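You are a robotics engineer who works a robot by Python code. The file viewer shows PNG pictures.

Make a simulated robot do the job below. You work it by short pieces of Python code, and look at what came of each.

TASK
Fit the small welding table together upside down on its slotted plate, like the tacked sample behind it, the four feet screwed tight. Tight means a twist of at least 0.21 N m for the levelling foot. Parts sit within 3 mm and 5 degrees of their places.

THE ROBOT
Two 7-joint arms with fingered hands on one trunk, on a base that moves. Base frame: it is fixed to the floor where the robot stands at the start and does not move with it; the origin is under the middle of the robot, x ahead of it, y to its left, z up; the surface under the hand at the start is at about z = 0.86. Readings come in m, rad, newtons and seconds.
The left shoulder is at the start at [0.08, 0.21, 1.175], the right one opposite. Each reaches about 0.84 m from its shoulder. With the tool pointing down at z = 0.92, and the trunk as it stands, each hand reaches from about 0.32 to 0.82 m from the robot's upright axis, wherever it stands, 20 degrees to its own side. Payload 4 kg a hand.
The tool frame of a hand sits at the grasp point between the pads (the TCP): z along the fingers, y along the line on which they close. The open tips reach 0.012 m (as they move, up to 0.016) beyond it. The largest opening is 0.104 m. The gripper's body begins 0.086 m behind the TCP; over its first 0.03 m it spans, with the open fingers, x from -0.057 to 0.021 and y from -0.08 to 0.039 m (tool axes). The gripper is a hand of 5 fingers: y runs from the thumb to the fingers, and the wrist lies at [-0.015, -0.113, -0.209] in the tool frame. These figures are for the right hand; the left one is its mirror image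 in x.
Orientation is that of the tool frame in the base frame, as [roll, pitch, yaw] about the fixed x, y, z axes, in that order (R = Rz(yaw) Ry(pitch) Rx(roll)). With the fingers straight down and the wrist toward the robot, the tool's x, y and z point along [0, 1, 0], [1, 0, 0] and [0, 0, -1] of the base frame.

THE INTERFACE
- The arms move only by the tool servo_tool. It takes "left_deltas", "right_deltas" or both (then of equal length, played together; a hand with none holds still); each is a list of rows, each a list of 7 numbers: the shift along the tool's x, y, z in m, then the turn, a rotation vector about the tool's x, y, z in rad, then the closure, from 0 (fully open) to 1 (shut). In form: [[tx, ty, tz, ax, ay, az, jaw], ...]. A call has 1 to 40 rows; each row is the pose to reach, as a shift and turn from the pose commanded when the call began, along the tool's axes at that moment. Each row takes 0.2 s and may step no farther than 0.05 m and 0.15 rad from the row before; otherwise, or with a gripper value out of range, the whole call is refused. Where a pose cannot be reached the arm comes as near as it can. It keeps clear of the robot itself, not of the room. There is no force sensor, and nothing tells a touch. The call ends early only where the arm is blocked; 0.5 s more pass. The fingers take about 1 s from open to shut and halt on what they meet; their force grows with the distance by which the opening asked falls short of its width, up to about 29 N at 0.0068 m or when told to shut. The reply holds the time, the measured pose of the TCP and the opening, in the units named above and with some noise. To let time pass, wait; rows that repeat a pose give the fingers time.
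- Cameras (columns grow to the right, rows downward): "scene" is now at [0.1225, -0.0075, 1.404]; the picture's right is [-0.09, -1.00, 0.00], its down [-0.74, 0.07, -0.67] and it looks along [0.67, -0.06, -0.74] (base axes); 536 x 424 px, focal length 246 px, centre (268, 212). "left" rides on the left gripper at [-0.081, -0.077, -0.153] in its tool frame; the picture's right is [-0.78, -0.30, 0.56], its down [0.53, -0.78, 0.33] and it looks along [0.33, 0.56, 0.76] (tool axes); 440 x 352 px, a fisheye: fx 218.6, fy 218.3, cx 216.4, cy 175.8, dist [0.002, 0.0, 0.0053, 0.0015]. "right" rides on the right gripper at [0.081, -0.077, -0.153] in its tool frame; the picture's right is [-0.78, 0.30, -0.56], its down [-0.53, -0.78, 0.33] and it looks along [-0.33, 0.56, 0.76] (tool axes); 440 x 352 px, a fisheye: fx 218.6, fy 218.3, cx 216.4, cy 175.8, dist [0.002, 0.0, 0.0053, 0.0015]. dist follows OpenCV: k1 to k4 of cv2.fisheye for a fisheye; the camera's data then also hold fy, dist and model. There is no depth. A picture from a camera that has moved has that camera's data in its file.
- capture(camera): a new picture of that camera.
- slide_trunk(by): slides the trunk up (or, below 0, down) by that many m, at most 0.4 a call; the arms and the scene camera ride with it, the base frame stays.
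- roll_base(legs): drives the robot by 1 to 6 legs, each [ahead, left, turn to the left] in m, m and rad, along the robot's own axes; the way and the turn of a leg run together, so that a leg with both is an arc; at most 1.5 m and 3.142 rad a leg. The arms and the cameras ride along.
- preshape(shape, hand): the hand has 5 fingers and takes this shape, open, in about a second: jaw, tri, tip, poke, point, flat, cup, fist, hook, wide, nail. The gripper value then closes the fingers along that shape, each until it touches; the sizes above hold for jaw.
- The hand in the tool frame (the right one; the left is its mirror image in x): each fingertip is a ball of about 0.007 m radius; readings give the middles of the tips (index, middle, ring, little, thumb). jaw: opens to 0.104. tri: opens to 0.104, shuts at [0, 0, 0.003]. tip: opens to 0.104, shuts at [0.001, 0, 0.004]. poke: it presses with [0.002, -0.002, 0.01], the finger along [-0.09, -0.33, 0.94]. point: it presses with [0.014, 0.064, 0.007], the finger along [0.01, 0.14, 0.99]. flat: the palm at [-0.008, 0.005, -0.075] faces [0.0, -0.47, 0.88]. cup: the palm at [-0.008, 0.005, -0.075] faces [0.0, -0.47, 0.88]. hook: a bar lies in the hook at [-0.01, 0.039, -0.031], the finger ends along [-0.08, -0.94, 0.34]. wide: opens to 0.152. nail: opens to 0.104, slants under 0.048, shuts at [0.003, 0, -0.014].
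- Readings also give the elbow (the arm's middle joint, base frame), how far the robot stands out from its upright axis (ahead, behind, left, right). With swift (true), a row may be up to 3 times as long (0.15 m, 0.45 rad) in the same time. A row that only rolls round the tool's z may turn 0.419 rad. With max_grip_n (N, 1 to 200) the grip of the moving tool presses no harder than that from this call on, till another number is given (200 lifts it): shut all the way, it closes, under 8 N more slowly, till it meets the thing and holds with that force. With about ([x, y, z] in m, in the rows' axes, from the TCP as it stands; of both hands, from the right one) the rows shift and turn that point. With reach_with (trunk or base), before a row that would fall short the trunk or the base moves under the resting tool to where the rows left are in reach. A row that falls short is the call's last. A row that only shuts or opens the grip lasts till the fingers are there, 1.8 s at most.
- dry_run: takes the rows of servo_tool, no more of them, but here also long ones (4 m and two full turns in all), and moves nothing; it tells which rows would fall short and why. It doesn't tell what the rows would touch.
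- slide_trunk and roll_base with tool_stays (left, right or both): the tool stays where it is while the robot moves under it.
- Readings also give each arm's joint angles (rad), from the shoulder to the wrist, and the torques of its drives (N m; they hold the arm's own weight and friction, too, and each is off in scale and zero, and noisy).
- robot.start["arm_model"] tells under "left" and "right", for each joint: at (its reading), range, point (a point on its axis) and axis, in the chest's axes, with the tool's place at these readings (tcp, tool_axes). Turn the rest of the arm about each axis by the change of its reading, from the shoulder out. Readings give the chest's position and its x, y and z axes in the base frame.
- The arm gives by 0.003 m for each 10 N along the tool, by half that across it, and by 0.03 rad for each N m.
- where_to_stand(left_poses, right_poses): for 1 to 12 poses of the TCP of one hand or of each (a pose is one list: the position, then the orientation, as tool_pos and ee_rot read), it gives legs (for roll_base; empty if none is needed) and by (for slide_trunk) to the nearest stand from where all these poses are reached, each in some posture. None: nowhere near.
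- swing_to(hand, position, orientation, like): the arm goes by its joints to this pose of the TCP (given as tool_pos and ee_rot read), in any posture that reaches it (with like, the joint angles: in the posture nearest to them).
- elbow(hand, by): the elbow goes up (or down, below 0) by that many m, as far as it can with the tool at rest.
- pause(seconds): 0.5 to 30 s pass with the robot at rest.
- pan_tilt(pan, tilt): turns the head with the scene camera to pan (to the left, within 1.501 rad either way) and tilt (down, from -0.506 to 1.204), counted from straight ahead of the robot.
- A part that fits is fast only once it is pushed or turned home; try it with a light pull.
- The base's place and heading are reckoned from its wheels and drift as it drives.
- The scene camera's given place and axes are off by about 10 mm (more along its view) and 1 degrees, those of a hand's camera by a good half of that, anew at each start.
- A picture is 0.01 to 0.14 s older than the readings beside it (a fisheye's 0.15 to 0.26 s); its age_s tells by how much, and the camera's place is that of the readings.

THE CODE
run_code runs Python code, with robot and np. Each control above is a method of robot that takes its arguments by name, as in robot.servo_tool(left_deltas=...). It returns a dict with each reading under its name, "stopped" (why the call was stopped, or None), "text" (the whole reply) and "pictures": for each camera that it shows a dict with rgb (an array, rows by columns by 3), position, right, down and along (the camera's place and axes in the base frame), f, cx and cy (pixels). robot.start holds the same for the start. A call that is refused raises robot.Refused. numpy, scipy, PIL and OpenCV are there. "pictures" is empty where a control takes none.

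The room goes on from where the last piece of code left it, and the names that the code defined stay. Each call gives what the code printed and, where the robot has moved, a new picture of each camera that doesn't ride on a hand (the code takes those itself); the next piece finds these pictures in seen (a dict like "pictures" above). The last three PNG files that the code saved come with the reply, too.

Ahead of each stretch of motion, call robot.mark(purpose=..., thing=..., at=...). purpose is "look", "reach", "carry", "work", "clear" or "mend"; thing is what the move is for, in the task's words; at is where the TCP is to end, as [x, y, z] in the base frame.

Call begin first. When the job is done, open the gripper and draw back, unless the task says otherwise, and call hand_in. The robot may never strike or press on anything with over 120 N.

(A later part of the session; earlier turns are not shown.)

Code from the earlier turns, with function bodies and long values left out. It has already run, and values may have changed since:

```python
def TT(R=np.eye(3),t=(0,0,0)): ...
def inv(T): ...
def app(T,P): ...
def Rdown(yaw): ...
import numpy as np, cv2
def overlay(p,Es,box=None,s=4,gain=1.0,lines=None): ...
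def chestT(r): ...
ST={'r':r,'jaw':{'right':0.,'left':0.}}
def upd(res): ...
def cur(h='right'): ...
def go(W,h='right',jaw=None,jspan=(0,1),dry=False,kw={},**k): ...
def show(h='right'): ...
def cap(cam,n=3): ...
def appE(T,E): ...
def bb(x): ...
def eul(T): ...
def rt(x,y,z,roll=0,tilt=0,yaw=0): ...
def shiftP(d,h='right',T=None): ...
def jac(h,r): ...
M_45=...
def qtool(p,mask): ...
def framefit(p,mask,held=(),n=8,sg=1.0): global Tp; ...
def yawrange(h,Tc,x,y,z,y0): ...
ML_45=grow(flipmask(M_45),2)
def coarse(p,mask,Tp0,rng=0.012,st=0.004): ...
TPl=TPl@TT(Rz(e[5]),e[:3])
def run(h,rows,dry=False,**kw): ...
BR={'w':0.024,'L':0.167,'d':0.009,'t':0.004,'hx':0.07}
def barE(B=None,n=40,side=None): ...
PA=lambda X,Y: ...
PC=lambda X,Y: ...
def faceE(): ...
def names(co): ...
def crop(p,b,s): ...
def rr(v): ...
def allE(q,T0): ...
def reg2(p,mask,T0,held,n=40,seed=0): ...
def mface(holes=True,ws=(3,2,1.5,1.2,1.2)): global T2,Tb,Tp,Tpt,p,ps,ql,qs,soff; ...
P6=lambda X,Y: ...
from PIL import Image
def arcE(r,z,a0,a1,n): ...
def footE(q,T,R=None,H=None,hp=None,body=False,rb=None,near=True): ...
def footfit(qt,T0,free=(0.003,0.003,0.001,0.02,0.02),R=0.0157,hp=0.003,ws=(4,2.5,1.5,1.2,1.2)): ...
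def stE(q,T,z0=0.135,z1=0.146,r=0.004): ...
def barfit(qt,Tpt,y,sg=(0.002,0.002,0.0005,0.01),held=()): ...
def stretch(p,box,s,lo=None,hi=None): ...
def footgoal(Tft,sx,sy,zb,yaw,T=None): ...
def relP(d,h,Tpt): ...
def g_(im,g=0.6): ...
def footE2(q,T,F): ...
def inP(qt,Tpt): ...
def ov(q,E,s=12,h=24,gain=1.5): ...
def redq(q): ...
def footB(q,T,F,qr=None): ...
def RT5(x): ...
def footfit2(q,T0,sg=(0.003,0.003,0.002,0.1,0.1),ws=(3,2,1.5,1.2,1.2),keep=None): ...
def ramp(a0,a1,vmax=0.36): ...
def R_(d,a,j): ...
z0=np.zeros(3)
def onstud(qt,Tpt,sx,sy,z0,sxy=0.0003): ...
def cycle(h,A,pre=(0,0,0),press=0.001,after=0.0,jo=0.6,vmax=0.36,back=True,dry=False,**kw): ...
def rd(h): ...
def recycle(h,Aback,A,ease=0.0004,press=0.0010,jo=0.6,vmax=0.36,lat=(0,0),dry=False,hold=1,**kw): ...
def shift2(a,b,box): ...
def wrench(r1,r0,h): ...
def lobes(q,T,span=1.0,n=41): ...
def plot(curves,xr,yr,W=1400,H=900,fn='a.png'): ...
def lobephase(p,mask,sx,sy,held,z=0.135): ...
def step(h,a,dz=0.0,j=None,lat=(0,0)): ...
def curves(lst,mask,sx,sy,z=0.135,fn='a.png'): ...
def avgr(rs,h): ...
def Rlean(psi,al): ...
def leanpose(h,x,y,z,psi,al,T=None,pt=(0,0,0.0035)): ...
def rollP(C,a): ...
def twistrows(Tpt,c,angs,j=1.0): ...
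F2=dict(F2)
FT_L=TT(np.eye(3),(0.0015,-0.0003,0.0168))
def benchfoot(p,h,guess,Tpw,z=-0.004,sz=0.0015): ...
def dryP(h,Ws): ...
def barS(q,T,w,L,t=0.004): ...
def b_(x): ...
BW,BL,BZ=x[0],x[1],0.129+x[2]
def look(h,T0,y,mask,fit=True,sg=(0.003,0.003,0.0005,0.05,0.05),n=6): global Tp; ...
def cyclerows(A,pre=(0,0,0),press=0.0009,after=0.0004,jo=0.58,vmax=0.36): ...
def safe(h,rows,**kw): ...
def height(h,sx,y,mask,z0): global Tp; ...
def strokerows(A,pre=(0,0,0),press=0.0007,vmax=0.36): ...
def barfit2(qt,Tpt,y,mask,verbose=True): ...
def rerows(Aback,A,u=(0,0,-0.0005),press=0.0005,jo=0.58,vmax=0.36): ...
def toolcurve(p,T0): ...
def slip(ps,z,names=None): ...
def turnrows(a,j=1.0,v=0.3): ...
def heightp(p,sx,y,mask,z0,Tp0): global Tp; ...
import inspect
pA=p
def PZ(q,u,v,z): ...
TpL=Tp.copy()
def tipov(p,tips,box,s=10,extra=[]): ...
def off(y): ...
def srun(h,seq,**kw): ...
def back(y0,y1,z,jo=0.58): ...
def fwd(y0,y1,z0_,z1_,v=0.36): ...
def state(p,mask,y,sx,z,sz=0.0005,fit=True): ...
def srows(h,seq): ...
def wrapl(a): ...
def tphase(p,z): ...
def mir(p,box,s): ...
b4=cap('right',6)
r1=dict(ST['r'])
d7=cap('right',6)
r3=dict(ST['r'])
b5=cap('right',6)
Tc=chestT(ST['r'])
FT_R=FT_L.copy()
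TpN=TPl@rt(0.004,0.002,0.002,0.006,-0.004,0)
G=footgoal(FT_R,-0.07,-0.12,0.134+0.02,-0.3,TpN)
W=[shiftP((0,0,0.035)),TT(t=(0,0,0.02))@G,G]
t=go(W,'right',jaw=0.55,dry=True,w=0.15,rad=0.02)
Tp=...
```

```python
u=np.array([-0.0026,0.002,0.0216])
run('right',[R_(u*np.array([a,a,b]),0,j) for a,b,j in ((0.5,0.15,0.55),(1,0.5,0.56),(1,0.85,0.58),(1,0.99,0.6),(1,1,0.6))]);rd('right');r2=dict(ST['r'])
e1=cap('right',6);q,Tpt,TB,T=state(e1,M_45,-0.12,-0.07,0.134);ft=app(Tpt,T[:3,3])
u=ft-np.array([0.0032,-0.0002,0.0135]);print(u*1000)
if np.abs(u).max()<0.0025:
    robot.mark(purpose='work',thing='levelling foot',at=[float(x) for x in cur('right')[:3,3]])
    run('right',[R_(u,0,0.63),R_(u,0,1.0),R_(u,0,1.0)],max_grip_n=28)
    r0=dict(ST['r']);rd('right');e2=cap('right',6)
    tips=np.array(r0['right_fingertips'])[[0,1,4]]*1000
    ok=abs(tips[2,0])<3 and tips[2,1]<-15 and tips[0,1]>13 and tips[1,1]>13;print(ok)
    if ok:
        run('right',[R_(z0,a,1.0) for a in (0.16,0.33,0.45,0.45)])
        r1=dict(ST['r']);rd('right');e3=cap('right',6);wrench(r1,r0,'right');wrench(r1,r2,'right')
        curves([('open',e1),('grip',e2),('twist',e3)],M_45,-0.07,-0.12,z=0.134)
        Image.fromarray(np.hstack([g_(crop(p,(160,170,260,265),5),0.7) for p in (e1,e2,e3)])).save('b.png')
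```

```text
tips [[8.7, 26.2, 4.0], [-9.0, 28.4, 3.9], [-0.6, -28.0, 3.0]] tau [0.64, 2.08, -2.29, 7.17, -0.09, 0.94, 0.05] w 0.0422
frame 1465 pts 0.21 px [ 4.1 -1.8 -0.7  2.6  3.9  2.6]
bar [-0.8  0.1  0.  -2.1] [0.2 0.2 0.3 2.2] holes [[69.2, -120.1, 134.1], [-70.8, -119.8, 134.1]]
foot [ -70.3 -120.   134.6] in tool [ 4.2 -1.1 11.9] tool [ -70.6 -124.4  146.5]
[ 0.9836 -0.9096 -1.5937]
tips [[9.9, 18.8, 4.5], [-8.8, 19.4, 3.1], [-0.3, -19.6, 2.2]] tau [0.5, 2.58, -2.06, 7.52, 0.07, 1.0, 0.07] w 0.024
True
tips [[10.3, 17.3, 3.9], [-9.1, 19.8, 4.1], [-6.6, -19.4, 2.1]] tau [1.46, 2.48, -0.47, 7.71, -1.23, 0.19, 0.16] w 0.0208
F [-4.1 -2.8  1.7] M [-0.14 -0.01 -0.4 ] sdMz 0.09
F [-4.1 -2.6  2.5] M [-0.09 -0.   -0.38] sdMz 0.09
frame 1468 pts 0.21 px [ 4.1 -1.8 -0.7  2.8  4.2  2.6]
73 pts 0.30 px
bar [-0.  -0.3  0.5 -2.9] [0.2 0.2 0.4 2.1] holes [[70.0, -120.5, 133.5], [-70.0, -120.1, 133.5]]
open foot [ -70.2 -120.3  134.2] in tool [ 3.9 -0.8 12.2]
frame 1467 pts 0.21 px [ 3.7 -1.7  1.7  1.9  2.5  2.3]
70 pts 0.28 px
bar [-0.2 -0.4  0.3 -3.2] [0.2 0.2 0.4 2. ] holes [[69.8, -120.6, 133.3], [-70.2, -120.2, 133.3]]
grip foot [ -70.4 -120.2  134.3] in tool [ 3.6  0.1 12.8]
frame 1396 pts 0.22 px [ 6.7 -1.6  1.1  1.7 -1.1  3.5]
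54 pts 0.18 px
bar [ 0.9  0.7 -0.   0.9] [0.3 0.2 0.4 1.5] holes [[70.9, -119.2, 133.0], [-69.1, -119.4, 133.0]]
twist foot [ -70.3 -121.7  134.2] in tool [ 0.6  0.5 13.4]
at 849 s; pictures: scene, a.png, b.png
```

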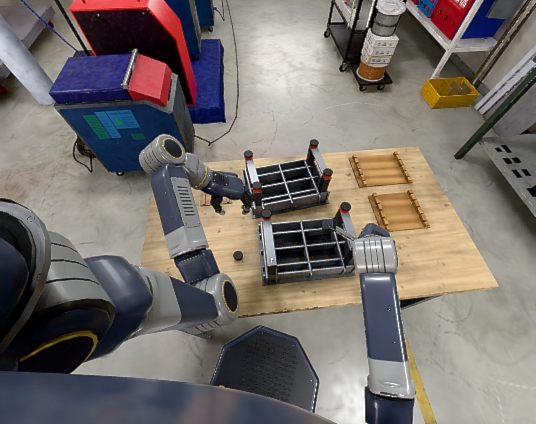

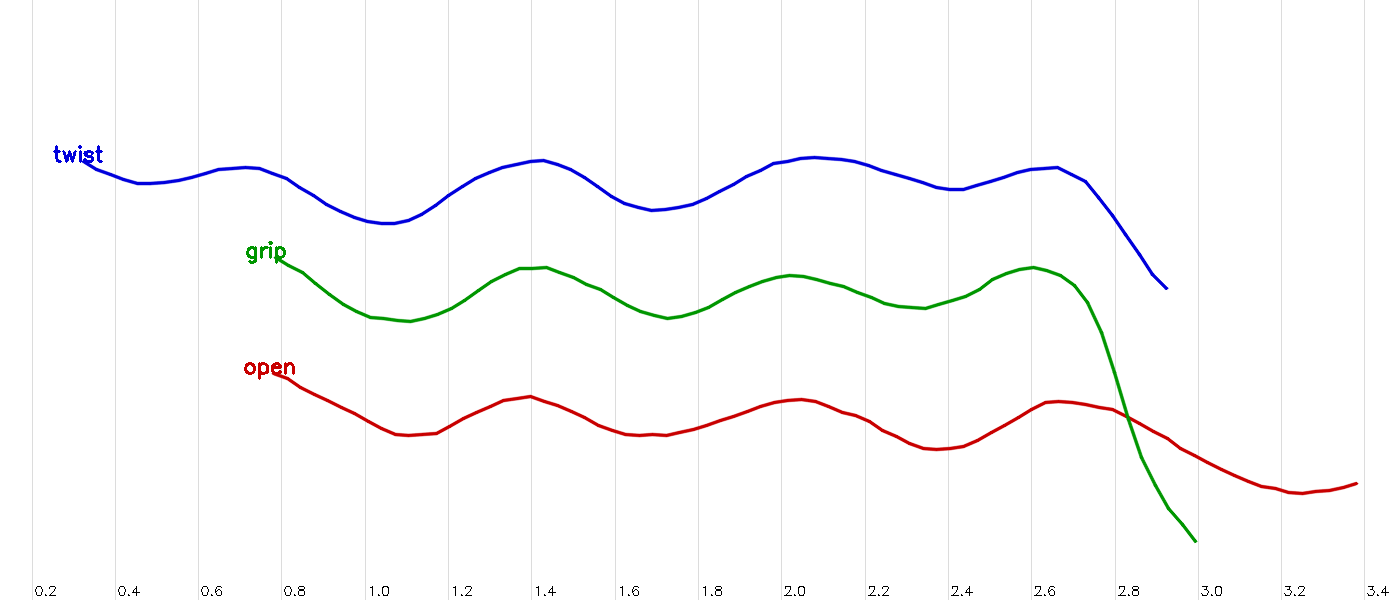

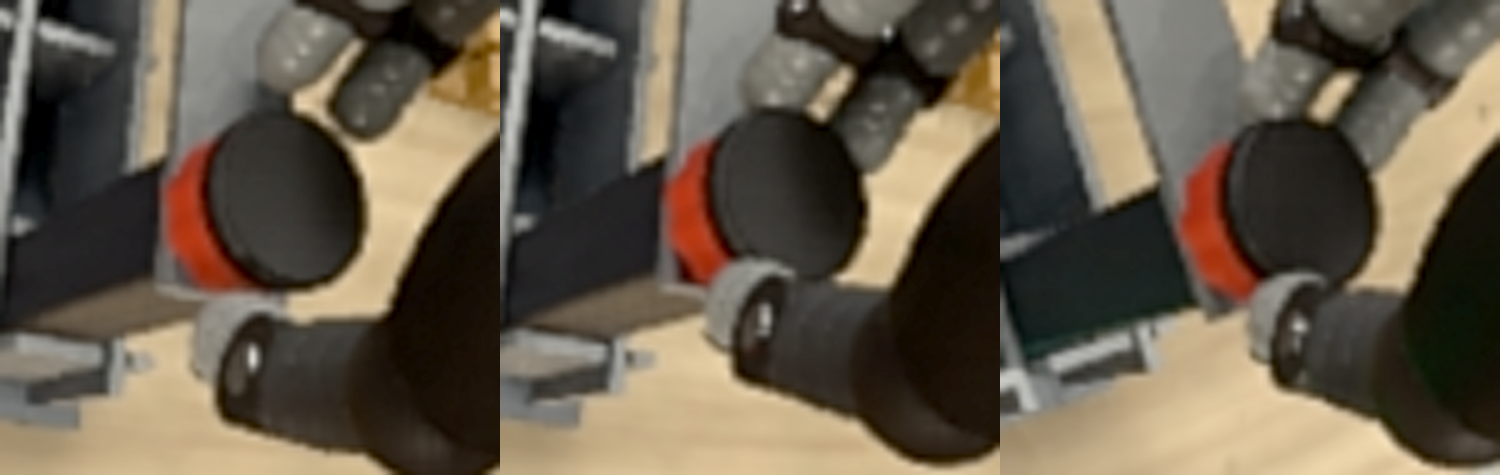

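```python
PK=TpN@TT(Rdown(-0.2),(-0.06,-0.30,0.25))
robot.mark(purpose='clear',thing='levelling foot',at=[float(x) for x in PK[:3,3]])
run('right',[R_(z0,0,0.55),R_((0,0,-0.004),0,0.55),R_((0,0,-0.012),0,0.55),R_((0,0,-0.02),0,0.55)]);rd('right');wrench(r1,ST['r'],'right')
e4=cap('right',6);curves([('open',e1),('twist',e3),('after',e4)],M_45,-0.07,-0.12,z=0.134)
W=[shiftP((0,0,0.035)),PK];t=go(W,'right',dry=True);print(t[:30])
if t.startswith('every'): go(W,'right',jaw=0.5)
Tc=chestT(ST['r'])
for back_ in (0.07,0.08):
    T2=Tc@TT(t=(-back_,0,0));print(back_,'L pick',yawrange('left',T2,0.003,0.219,0.012,-0.7),'L NL',yawrange('left',T2,-0.07,0.12,0.155,-1.6),yawrange('left',T2,-0.07,0.12,0.155,0.0))
```

```text
tips [[8.4, 30.4, 3.5], [-8.6, 31.0, 3.5], [-0.4, -31.2, 2.7]] tau [0.37, 3.14, -1.86, 6.46, -0.5, 0.62, 0.03] w 0.0468
F [-3.7 -1.3  3.8] M [-0.01 -0.04 -0.29] sdMz 0.09
frame 1464 pts 0.21 px [ 4.1 -1.8 -0.6  2.6  2.   2.6]
74 pts 0.29 px
bar [ 0.2 -0.3  0.4 -2. ] [0.2 0.2 0.4 2.1] holes [[70.2, -120.5, 133.4], [-69.8, -120.2, 133.4]]
open foot [ -69.9 -120.4  134.2] in tool [ 3.9 -0.7 12.3]
frame 1394 pts 0.22 px [ 6.8 -1.6  1.   1.8 -1.5  3.6]
54 pts 0.18 px
bar [ 1.   0.7 -0.1  0.8] [0.3 0.3 0.4 1.6] holes [[71.0, -119.3, 132.9], [-69.0, -119.4, 132.9]]
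twist foot [ -70.3 -121.7  134.2] in tool [ 0.6  0.5 13.5]
frame 1389 pts 0.23 px [ 3.7 -1.9  2.6  4.4 -1.1  2. ]
73 pts 0.31 px
bar [ 0.1 -0.1  0.6  1. ] [0.3 0.3 0.4 2. ] holes [[70.1, -120.0, 133.6], [-69.9, -120.2, 133.6]]
after foot [ -69.7 -120.3  134.3] in tool [ 2.7  0.1 33.1]
every row is in reach
right fi
0.07 L pick [-3.1, 2.3] L NL [-3.8, 1.4] [-3.2, 0.6]
0.08 L pick [-2.7, 2.1] L NL [-3.8, 0.6] [-3.4, 0.6]
at 854 s; pictures: scene, a.png
```

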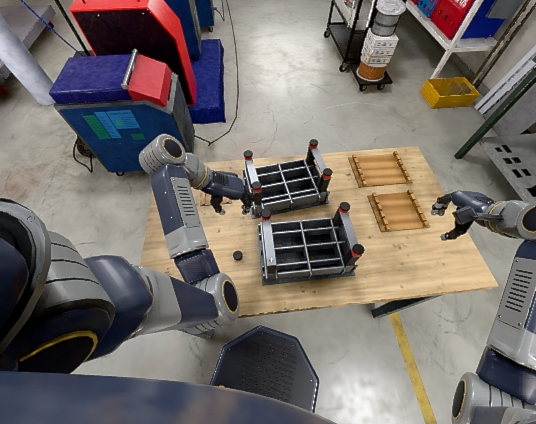

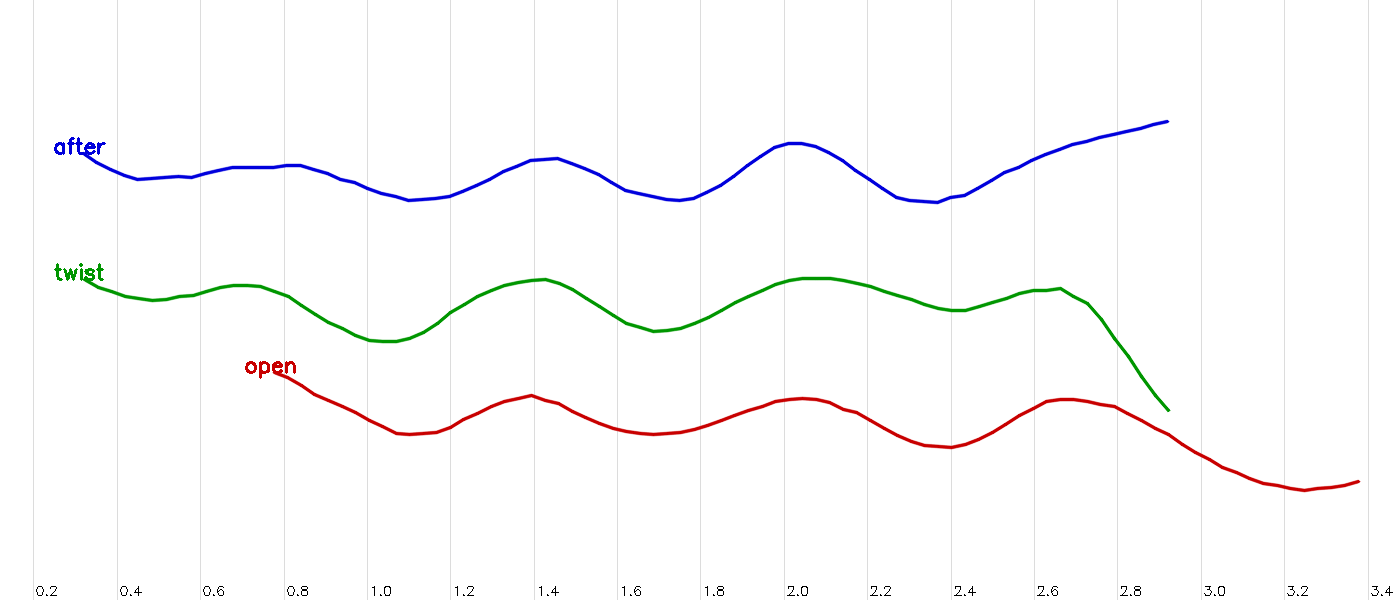

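```python
Tsv=Tp.copy();Tp=TpL.copy();qt,Tpt,Ev=framefit(pA,ML_45);q=inP(qt,Tpt);Tp=Tsv
Tc=inv(TPl)@chestT(ST['r']);zf=-TPl[2,3]
for nm,(u,v),dz in [('cab corner',(258,95),0.1),('caster',(345,69),0.03),('caster2',(270,95),0.03),('base edge',(323,140),0.1)]:
    P_w=PZ(q,u,v,zf+dz);print(nm,app(inv(Tc),P_w).round(2))
print(ST['r']['stands out'])
pr=cap('right',2);Image.fromarray(pr['rgb'].astype(np.uint8)).resize((880,704)).save('a.png')
```

```text
frame 1079 pts 0.26 px [ 3.1 -4.2 -7.6  3.6  4.1  0.1]
cab corner [-0.46 -0.75 -1.34]
caster [-0.72 -0.16 -1.42]
caster2 [-0.51 -0.69 -1.41]
base edge [-0.12 -0.26 -1.34]
[0.575, 0.27, 0.382, 0.391]
at 854 s; pictures: a.png
```

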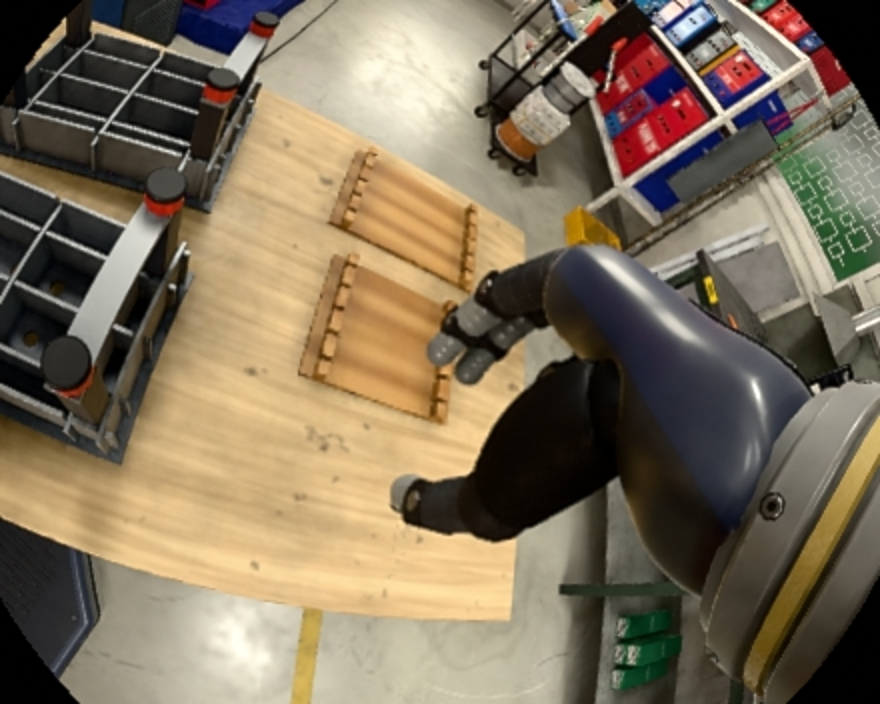

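```python
robot.mark(purpose='reach',thing='levelling foot',at=[float(x) for x in footgoal(FT_L,0.003,0.219,-0.0045,-0.7,TPl@rt(-0.003,-0.002,-0.007))[:3,3]])
res=upd(robot.roll_base(legs=[[-0.075,0,0]]));print(res['stopped'],res['robot x, y, heading']);show('left')
p=cap('left',6);Tp=coarse(p,ML_45,TPl@rt(-0.001,-0.002,-0.007),0.012,0.004);qt,Tpt,Ev=framefit(p,ML_45);print(eul(inv(Tpt)))
x4,q=benchfoot(p,'left',(0.003,0.219),Tp,z=-0.0045,sz=0.0007)
Image.fromarray(overlay(qt,[Ev,footE2(qt,Tpt@rt(*x4),F2)],(0,0,440,352),2,1.0)).save('a.png')
```

```text
None [1.2805, -0.4641, 2.575]
left P: [-20.4 238.2 201.3] rpy [ -0.57  -0.61 -86.24] open 44.3 q [-0.46  0.38  1.03  1.73  0.36 -1.96 -1.51] tau [ 1.   8.1 -1.2  4.8  0.8 -0.   0.1] elbow [-0.27  0.28  0.29] t 855.5
coarse 1510 436 0.51
frame 1716 pts 0.40 px [-7.9 -2.2 -6.  -7.8  1.8  2.4]
[  -12.4   239.9   207.9     7.9  3134.7 -3080.5]
64 pts 0.30 px
foot [  2.8 220.9  -4.4] [0.3 0.3 0.7]
at 856 s; pictures: scene, a.png
```

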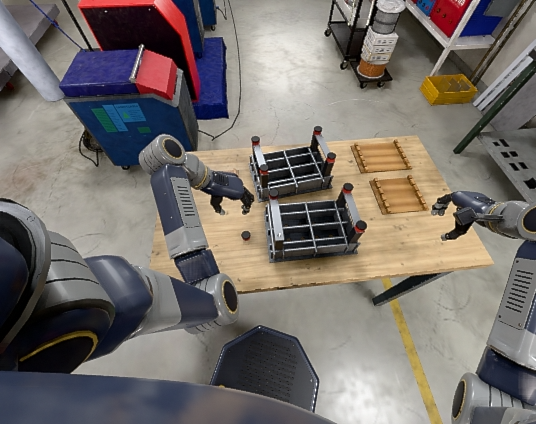

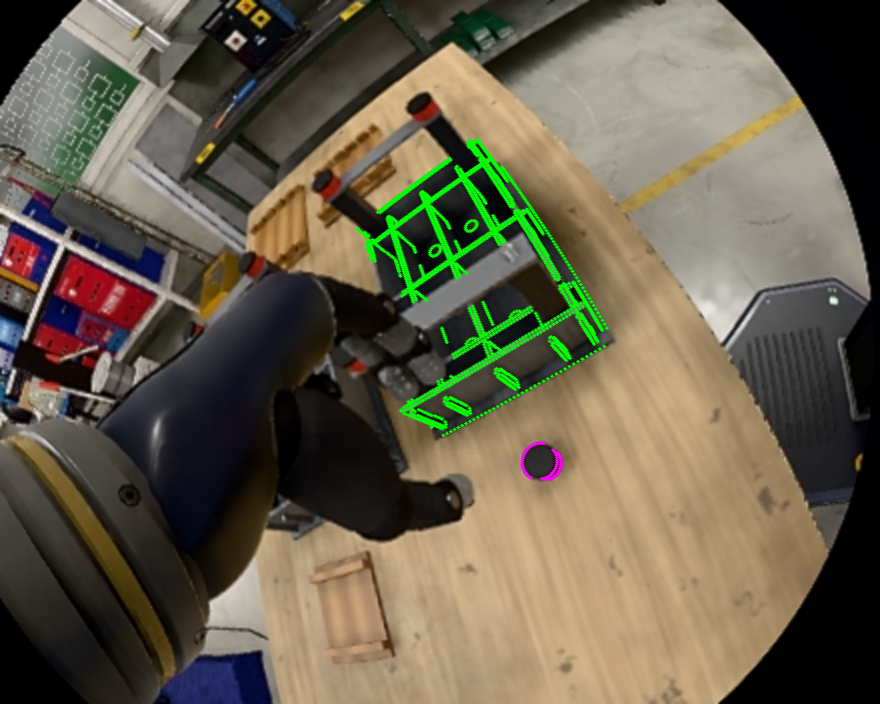

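```python
TpW=TPl@rt(-0.006,-0.002,-0.006)
FT_L[:3,3]=[0.0015,-0.0003,0.0175]
G=footgoal(FT_L,x4[0],x4[1],-0.0045+0.03,-0.7,TpW)
W=[TT(t=(0,0,0.05))@G,G];t=go(W,'left',dry=True);print(t[:30])
if t.startswith('every'):
    go(W,'left',jaw=0.58);run('left',[R_((0,0,0.001),0,0.58)])
    p=cap('left',6);Tp=coarse(p,ML_45,TpW,0.008,0.004);qt,Tpt,Ev=framefit(p,ML_45);print(eul(inv(Tpt)))
    x4,q=benchfoot(p,'left',x4[:2],Tp,z=-0.0045,sz=0.001);print('foot in tool',(app(Tpt,x4)*1000).round(1))
    Image.fromarray(overlay(qt,[Ev[::3],footE2(qt,Tpt@rt(*x4),F2)],(0,0,440,352),2,1.0)).save('a.png')
```

```text
every row is in reach
left fin
off target (tool axes) [ 0.0016  0.0021  0.0001  0.0026 -0.006  -0.0009]
coarse 1129 270 0.34
frame 972 pts 0.26 px [-2.9  0.  -7.1 -7.2  0.3  0.5]
[    2.9   217.8    41.7    -0.9 -3140.3 -2272.4]
63 pts 0.26 px
foot [  1.6 220.1  -4.1] [0.3 0.1 0.6]
foot in tool [ 0.9 -2.4 45.8]
at 858 s; pictures: scene, a.png
```

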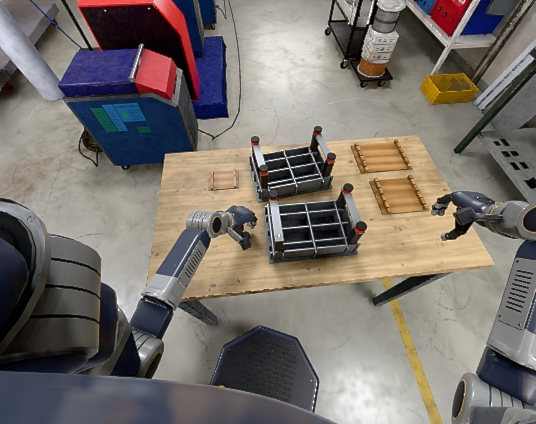

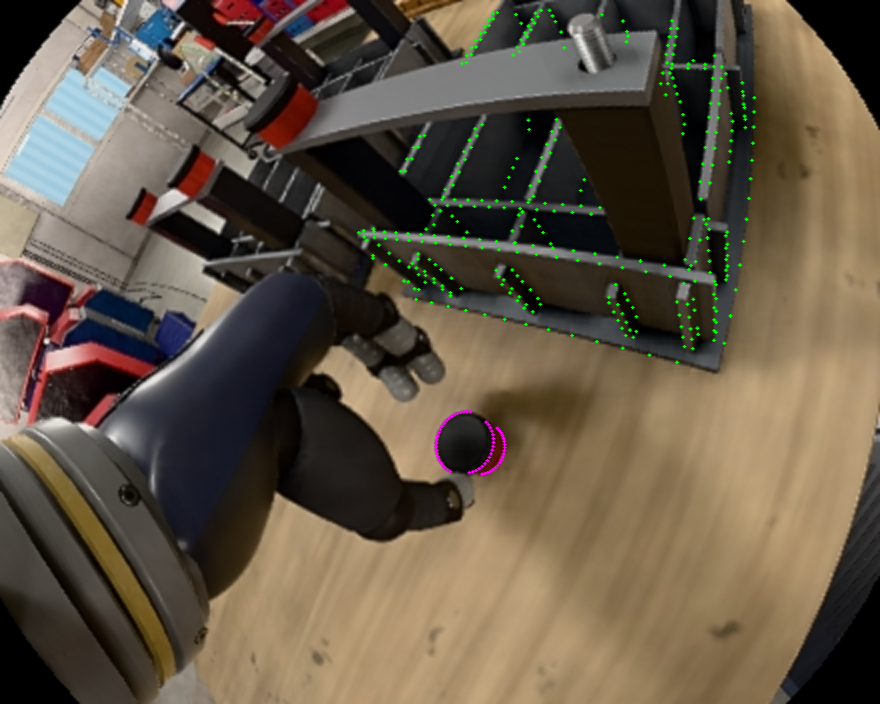

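```python
u=app(Tpt,x4)-np.array([0.0015,-0.0003,0.0182])
run('left',[R_(u*np.array([a,a,b]),0,0.58) for a,b in ((0.5,0.15),(1,0.5),(1,0.85),(1,0.99),(1,1))])
p=cap('left',5);qt,Tpt,Ev=framefit(p,ML_45);qt['mask']=None
Tf=footfit2(qt,Tpt@rt(*x4),(0.003,0.003,0.001,0.01,0.01))[0];print('foot in tool',(Tf[:3,3]*1000).round(1),'tool in P',eul(inv(Tpt))[:3])
u=Tf[:3,3]-np.array([0.0015,-0.0003,0.0175]);print(u*1000)
if np.abs(u).max()<0.003:
    run('left',[R_(u,0,0.62),R_(u,0,1.0),R_(u,0,1.0)],max_grip_n=10);rd('left')
    tips=np.array(ST['r']['left_fingertips'])[[0,1,4]]*1000
    if abs(tips[0,1]-tips[1,1])<3 and tips[2,1]<-17:
        robot.mark(purpose='carry',thing='levelling foot',at=[float(x) for x in footgoal(FT_L,-0.07,0.12,0.14,0.5)[:3,3]])
        run('left',[R_((0,0,-d),0,1.0) for d in (0.001,0.005,0.012,0.018,0.02)]);rd('left')
    p=cap('left',5);qt=qtool(p,None);qt['mask']=None
    Tf=footfit2(qt,Tf,(0.003,0.003,0.002,0.1,0.1))[0];print('foot in tool',(Tf[:3,3]*1000).round(1),Tf[:3,2].round(3))
Image.fromarray(g_(overlay(qt,[footE2(qt,Tf,F2)],(165,165,285,275),7,1.0),0.7)).save('b.png')
```

```text
frame 937 pts 0.26 px [ -2.1  -1.7  -5.5 -11.2  -1.8  -0.1]
foot in tool [ 2.2 -0.9 19.2] tool in P [  0.7 219.3  15.4]
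[ 0.6979 -0.5739  1.6988]
tips [[-9.7, 18.8, 4.2], [8.7, 18.5, 4.0], [0.1, -19.0, 2.1]] tau [0.72, 2.32, 0.89, 6.57, 0.28, 0.56, 0.06] w 0.0252
tips [[-9.0, 19.0, 3.4], [8.7, 18.5, 4.0], [0.1, -19.0, 2.1]] tau [0.74, 2.56, 0.89, 6.83, 0.22, 0.55, 0.14] w 0.0252
foot in tool [ 1.9  1.3 14.8] [-0.02  -0.004 -1.   ]
at 863 s; pictures: scene, b.png
```

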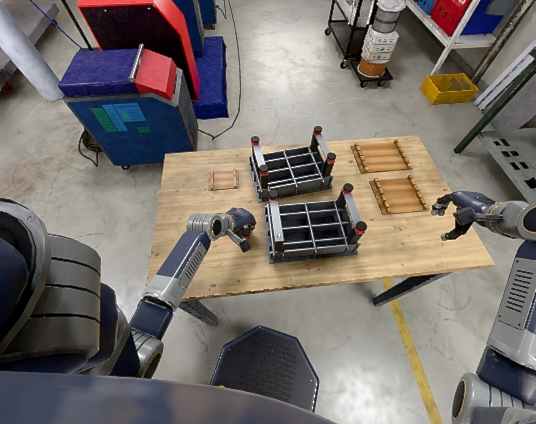

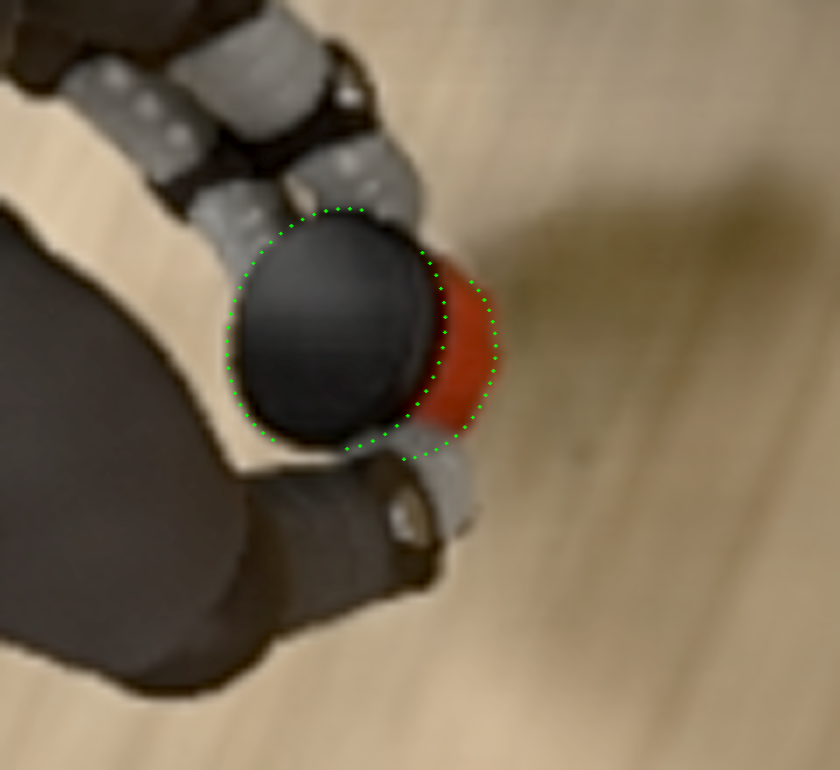

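```python
FTh=Tf.copy();TpW=TPl@rt(-0.003,-0.002,-0.006)
G=footgoal(FTh,-0.07,0.12,0.172,0.5,TpW)
W=[shiftP((0,0,0.05),'left'),TpW@TT(Rdown(-0.1),(-0.02,0.2,0.185)),TpW@TT(Rdown(0.35),(-0.06,0.135,0.196)),G]
t=go(W,'left',dry=True,v=0.03);print(t[:200])
Ws=W+[footgoal(FTh,-0.07,0.12,0.14,y,TpW) for y in (0.5,-0.3,-1.1,-1.9,-2.7,-3.3,-2.5,-1.7,-0.9,-0.1,0.5)]
print(dryP('left',Ws))
if t.startswith('every'):
    go(W,'left',v=0.03);show('left');rd('left')
    p=cap('left',6);Tp=coarse(p,ML_45,TpW,0.008,0.004)
    p,qt,Tpt,TB,Tf=look('left',Tf,0.12,ML_45,sg=(0.003,0.003,0.002,0.1,0.1));pH=p
```

```text
every row is in reach
left fingertips at the last pose, as now bent (base frame): [[0.875, -0.309, 1.046], [0.881, -0.325, 1.046], [0.909, -0.333, 1.115], [0.913, -0.344, 1.121], [0.914, -0.304, 1.048
every row is in reach
left P: [-74.8 116.4 180.5] rpy [-0.11 -0.03 28.7 ] open 25.2 q [-1.06  0.22  0.4   1.68 -0.76 -1.79  1.35] tau [ 0.7  7.  -0.3  5.7 -0.8  0.1  0. ] elbow [-0.33  0.32  0.28] t 866.7
tips [[-9.0, 19.0, 3.4], [8.7, 18.5, 4.0], [0.1, -19.0, 2.1]] tau [0.68, 6.97, -0.3, 5.66, -0.83, 0.11, 0.05] w 0.0252
coarse 2335 534 0.3
frame 1748 pts 0.25 px [-0.5 -1.5 -8.4 -6.   0.2 -0.1]
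bar [-0.   1.2  0.1 12.2] [0.3 0.2 0.4 2.6] holes [[70.0, 122.0, 134.2], [-70.0, 120.3, 134.2]]
foot in tool [ 1.7  1.2 14.9] [-0.012 -0.    -1.   ] in P [-71.8 119.8 172.2] axis [ 0.001 -0.015  1.   ] tool in P [-72.1 117.7 187. ] [-0.005 -0.004  1.   ]
at 867 s; pictures: scene, b.png
```

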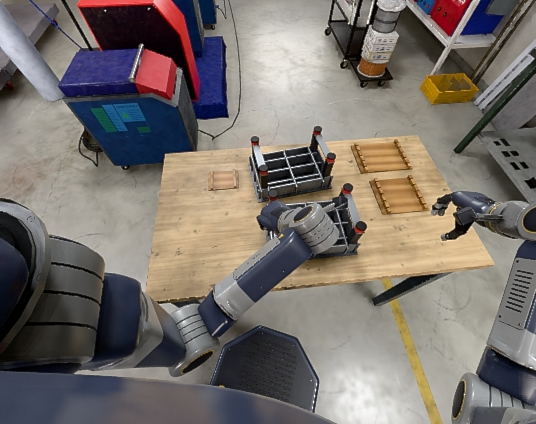

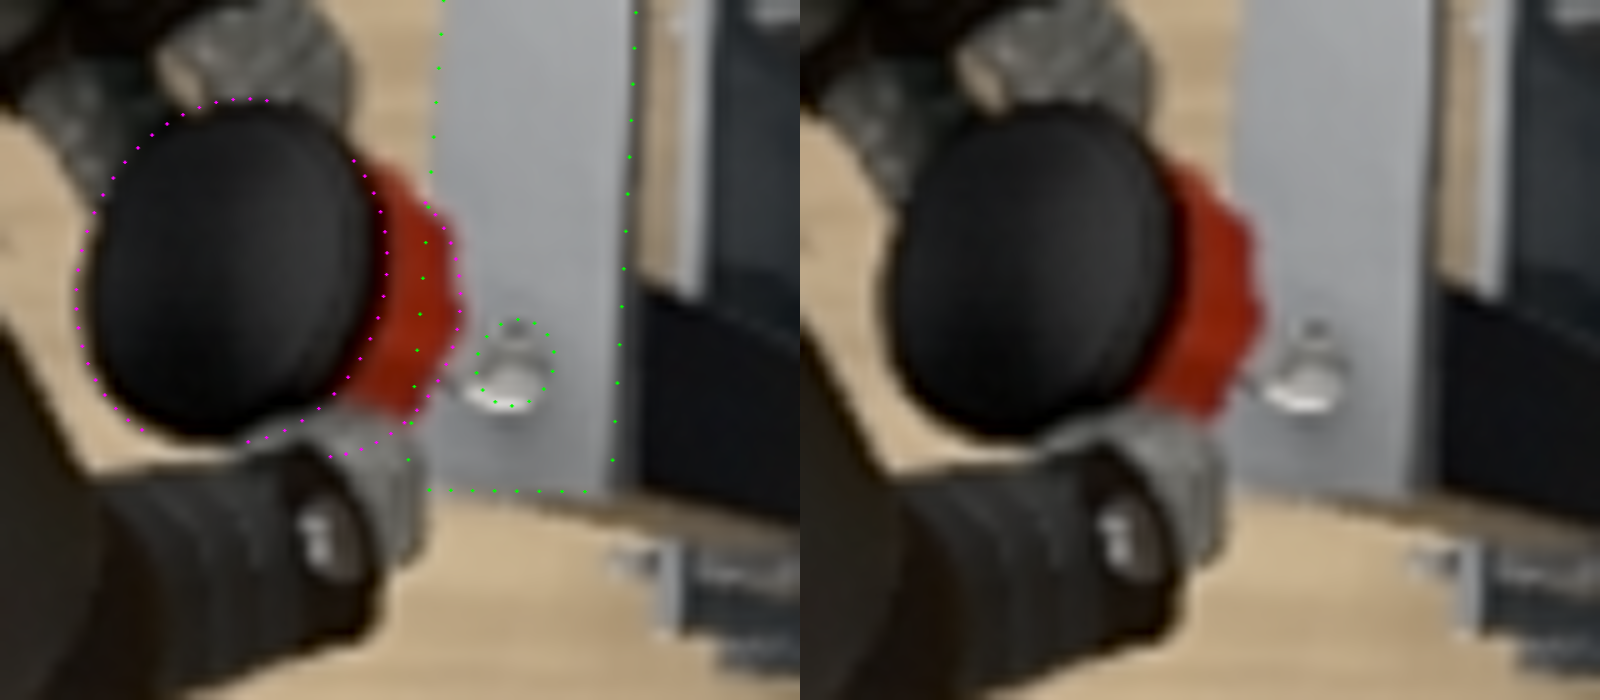

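```python
d=relP((0.0012,0.0005,-0.0225),'left',Tpt)
run('left',[R_(d*s,0,1.0) for s in (0.15,0.5,0.85,0.98,1.0)]);rd('left')
p,qt,Tpt,TB,Tf=look('left',Tf,0.12,ML_45,sg=(0.003,0.003,0.002,0.1,0.1));pI=p
```

```text
tips [[-9.0, 19.0, 3.4], [8.7, 18.5, 4.0], [0.1, -19.0, 2.1]] tau [0.67, 6.52, -0.12, 5.75, -0.89, 0.08, 0.07] w 0.0252
frame 1618 pts 0.24 px [-2.1 -2.4 -6.6 -4.1  1.8 -0.7]
bar [ 0.2  1.  -0.  14.6] [0.6 0.2 0.4 2.8] holes [[70.2, 122.0, 134.1], [-69.8, 120.0, 134.1]]
foot in tool [ 1.4  0.7 14.5] [-0.01   0.013 -1.   ] in P [-71.  120.9 150.7] axis [ 0.009 -0.007  1.   ] tool in P [-71.1 119.3 165.1] [-0.007 -0.004  1.   ]
at 868 s; pictures: scene, b.png
```

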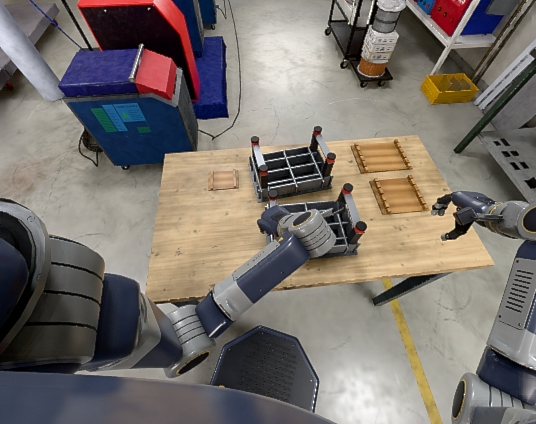

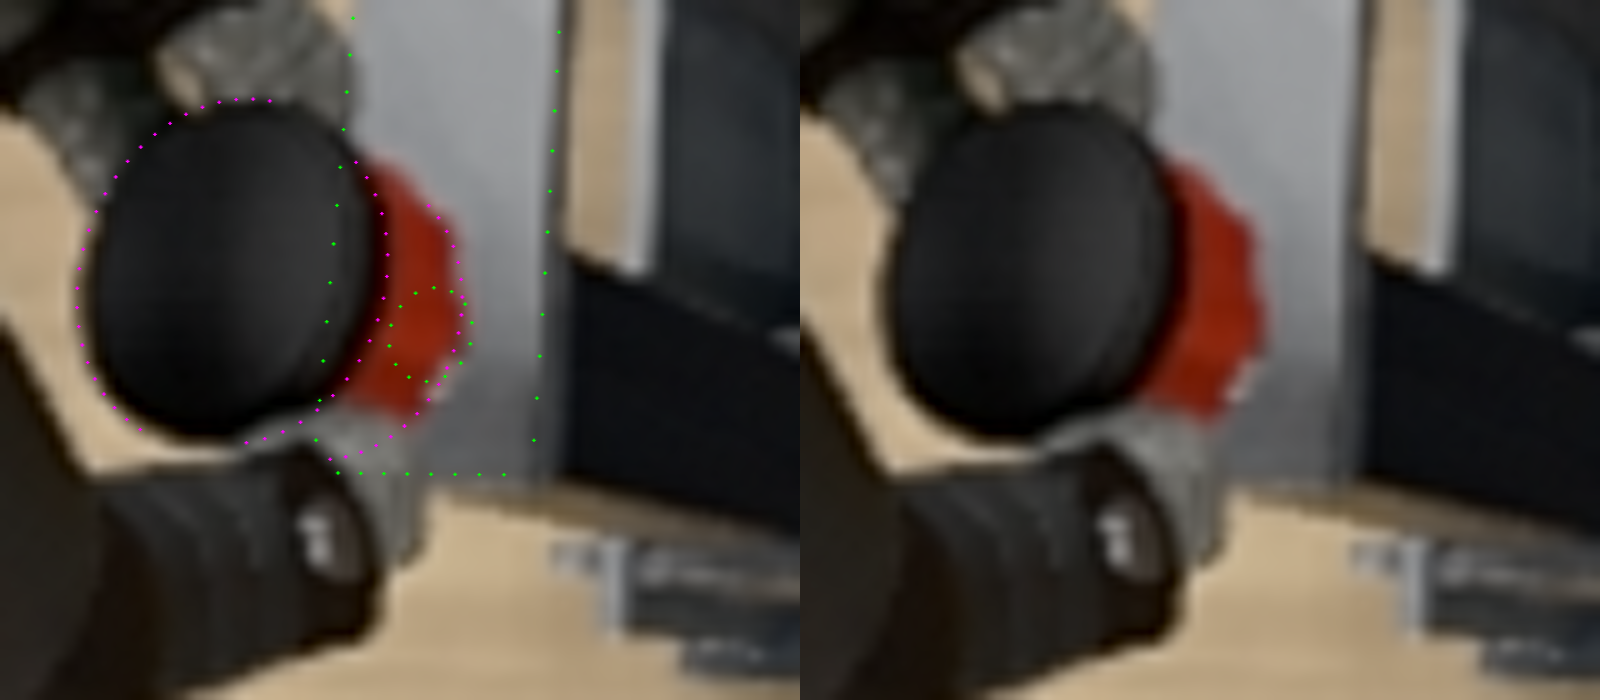

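```python
robot.mark(purpose='work',thing='levelling foot',at=[float(x) for x in footgoal(FT_L,-0.07,0.12,0.139,0.5)[:3,3]])
d0=relP((0.0002,-0.0006,0),'left',Tpt);dz=relP((0,0,-0.001),'left',Tpt);AB=[0.001,0.0008,0.0]
rows=[R_(d0+dz*z,a,1.0) for z,a in ((1,0.0),(3,0.06),(5.5,0.18),(7.9,0.33),(9.7,0.48),(10.4,0.58),(10.5,0.6))]
safe('left',rows,about=AB);rd('left')
p,qt,Tpt,TB,Tf=look('left',Tf,0.12,ML_45,sg=(0.003,0.003,0.002,0.1,0.1));pJ=p
```

```text
tips [[-9.0, 19.0, 3.4], [8.6, 17.7, 3.4], [-1.9, -19.8, 2.7]] tau [0.85, 4.32, 0.54, 6.07, -0.45, 0.39, 0.05] w 0.0253
frame 1679 pts 0.25 px [-2.  -2.7 -5.6 -4.5 -1.7 -6.1]
bar [-0.2  0.8  0.  32.8] [0.3 0.2 0.4 5.5] holes [[69.7, 123.1, 134.1], [-70.2, 118.5, 134.1]]
foot in tool [ 0.1  0.4 13.7] [-0.008 -0.035 -0.999] in P [-70.4 119.1 139.6] axis [-0.044 -0.011  0.999] tool in P [-71.  119.  153.3] [-0.008 -0.006  1.   ]
at 870 s; pictures: scene, b.png
```

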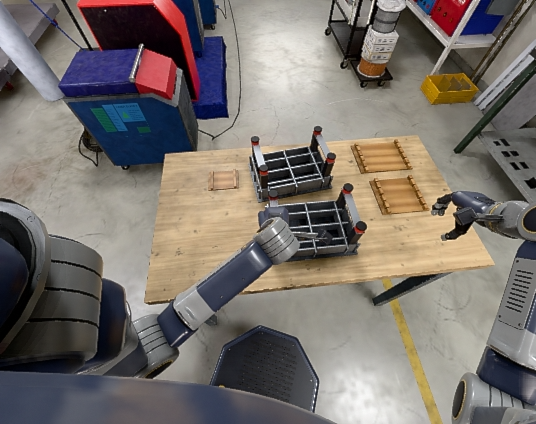

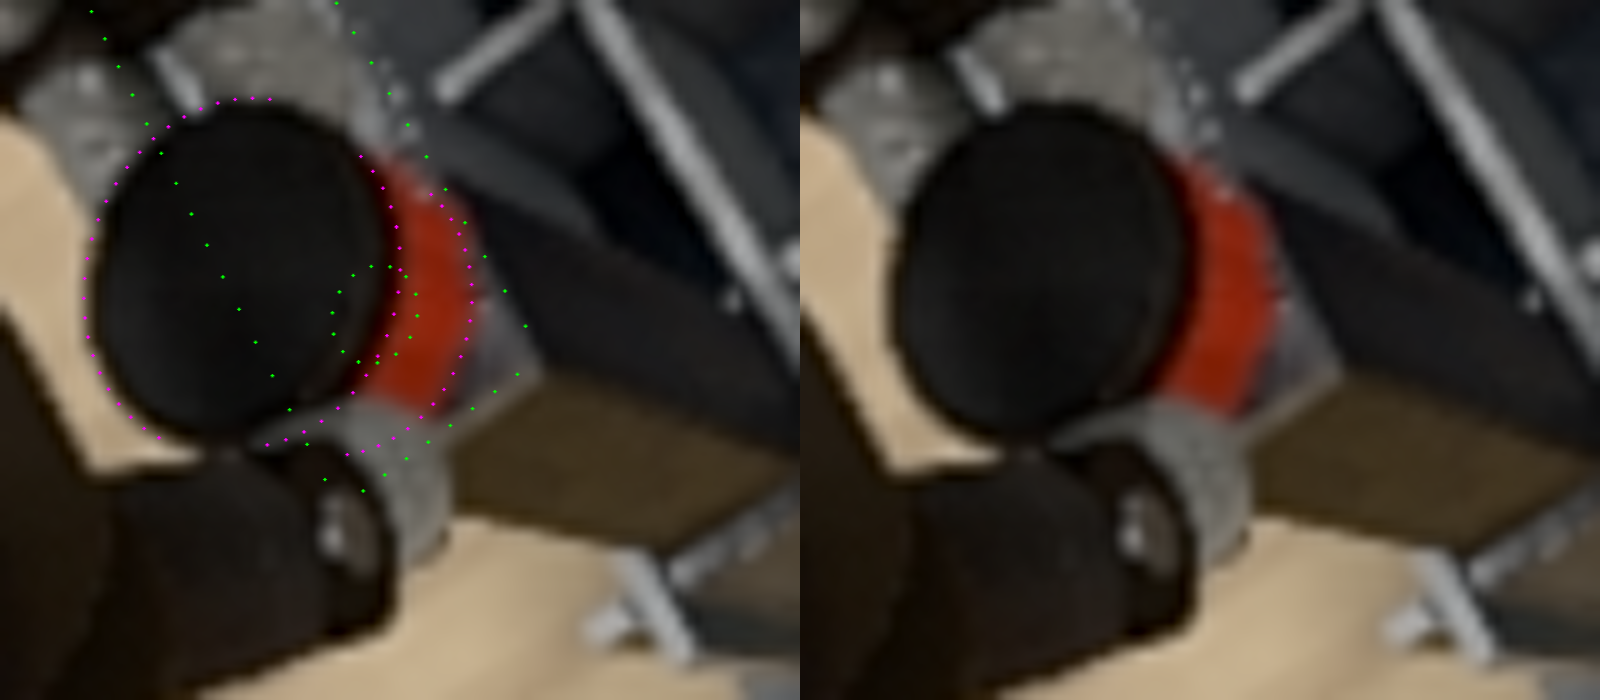

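```python
d0=relP((0.0003,0.0,0),'left',Tpt);dz=relP((0,0,-0.001),'left',Tpt)
rows=[R_(d0*s+dz*z,a,1.0) for s,z,a in ((0.5,0.5,0.08),(1,1.1,0.28),(1,1.5,0.58),(1,1.6,0.9),(1,1.7,1.2),(1,1.7,1.42),(1,1.7,1.5),(1,1.7,1.5))]
safe('left',rows,about=[0.0,0.0005,0]);rd('left')
p,qt,Tpt,TB,Tf=look('left',Tf,0.12,ML_45,sg=(0.003,0.003,0.002,0.1,0.1));pK=p
print(tphase(pI,0.0145),tphase(pJ,0.014),tphase(pK,0.014))
```

```text
tips [[-7.6, 19.3, 3.1], [8.6, 17.7, 3.4], [-0.1, -18.1, 2.9]] tau [1.07, 4.88, -0.22, 4.63, 0.26, -0.29, 0.0] w 0.0256
frame 1059 pts 0.34 px [ -7.1  -6.5  -7.4   0.8   0.4 -49. ]
bar [ 1.2 -0.7  0.2  0.4] [0.2 0.3 0.4 4.6] holes [[71.2, 119.3, 134.3], [-68.8, 119.2, 134.3]]
foot in tool [ 0.6 -0.  13. ] [ 0.003 -0.003 -1.   ] in P [-70.2 120.3 140.5] axis [-0.007  0.01   1.   ] tool in P [-71.  120.4 153.5] [-0.011  0.007  1.   ]
(0.029, 0.36) (0.086, 0.31) (0.043, 0.33)
at 871 s; pictures: scene, b.png
```

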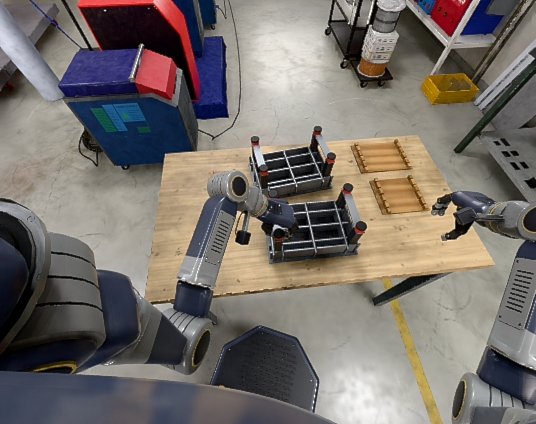

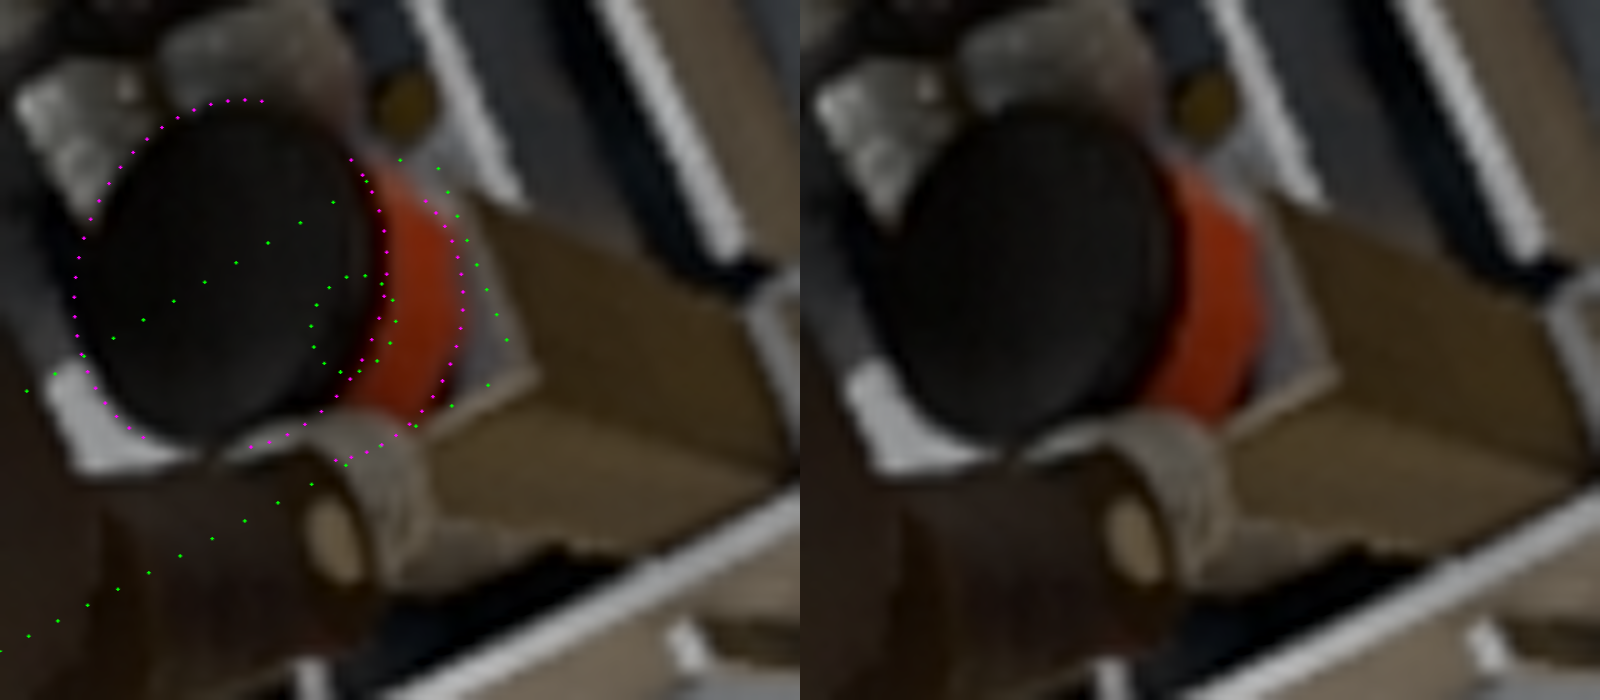

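```python
dz=relP((0,0,-0.001),'left',Tpt);d0=relP((0.0004,0,0),'left',Tpt)
rows=[R_(d0+dz*0.4*a/1.7,a,1.0) for a in ramp(0,1.68,0.36)+[1.7,1.7]]
safe('left',rows,about=[0.0003,0.0003,0]);rd('left');show('left')
p,qt,Tpt,TB,Tf=look('left',Tf,0.12,ML_45,sg=(0.003,0.003,0.002,0.1,0.1));pL=p
print(tphase(pL,0.014))
```

```text
tips [[-7.0, 17.9, 2.8], [8.6, 17.7, 3.4], [-1.4, -19.6, 2.7]] tau [0.8, 11.02, 2.12, 3.37, 0.24, -0.79, 0.19] w 0.0253
left P: [-70.6 116.8 146. ] rpy [ -0.17  -0.26 171.02] open 25.3 q [ 0.14  0.74 -0.83  1.    0.99 -2.01 -2.27] tau [ 0.8 11.   2.1  3.4  0.2 -0.8  0.2] elbow [-0.14  0.33  0.34] t 873.8
frame 1147 pts 0.20 px [ -6.7  -5.1 -10.3   7.2   2.8 -22.1]
bar [-0.6  0.3  0.3  3.1] [0.4 0.1 0.3 1.9] holes [[69.4, 120.5, 134.4], [-70.6, 120.1, 134.4]]
foot in tool [ 1.9  1.  13.8] [-0.022 -0.046 -0.999] in P [-69.7 121.2 139.8] axis [0.05  0.019 0.999] tool in P [-68.5 123.  153.6] [0.002 0.003 1.   ]
(0.054, 0.39)
at 874 s; pictures: scene, b.png
```

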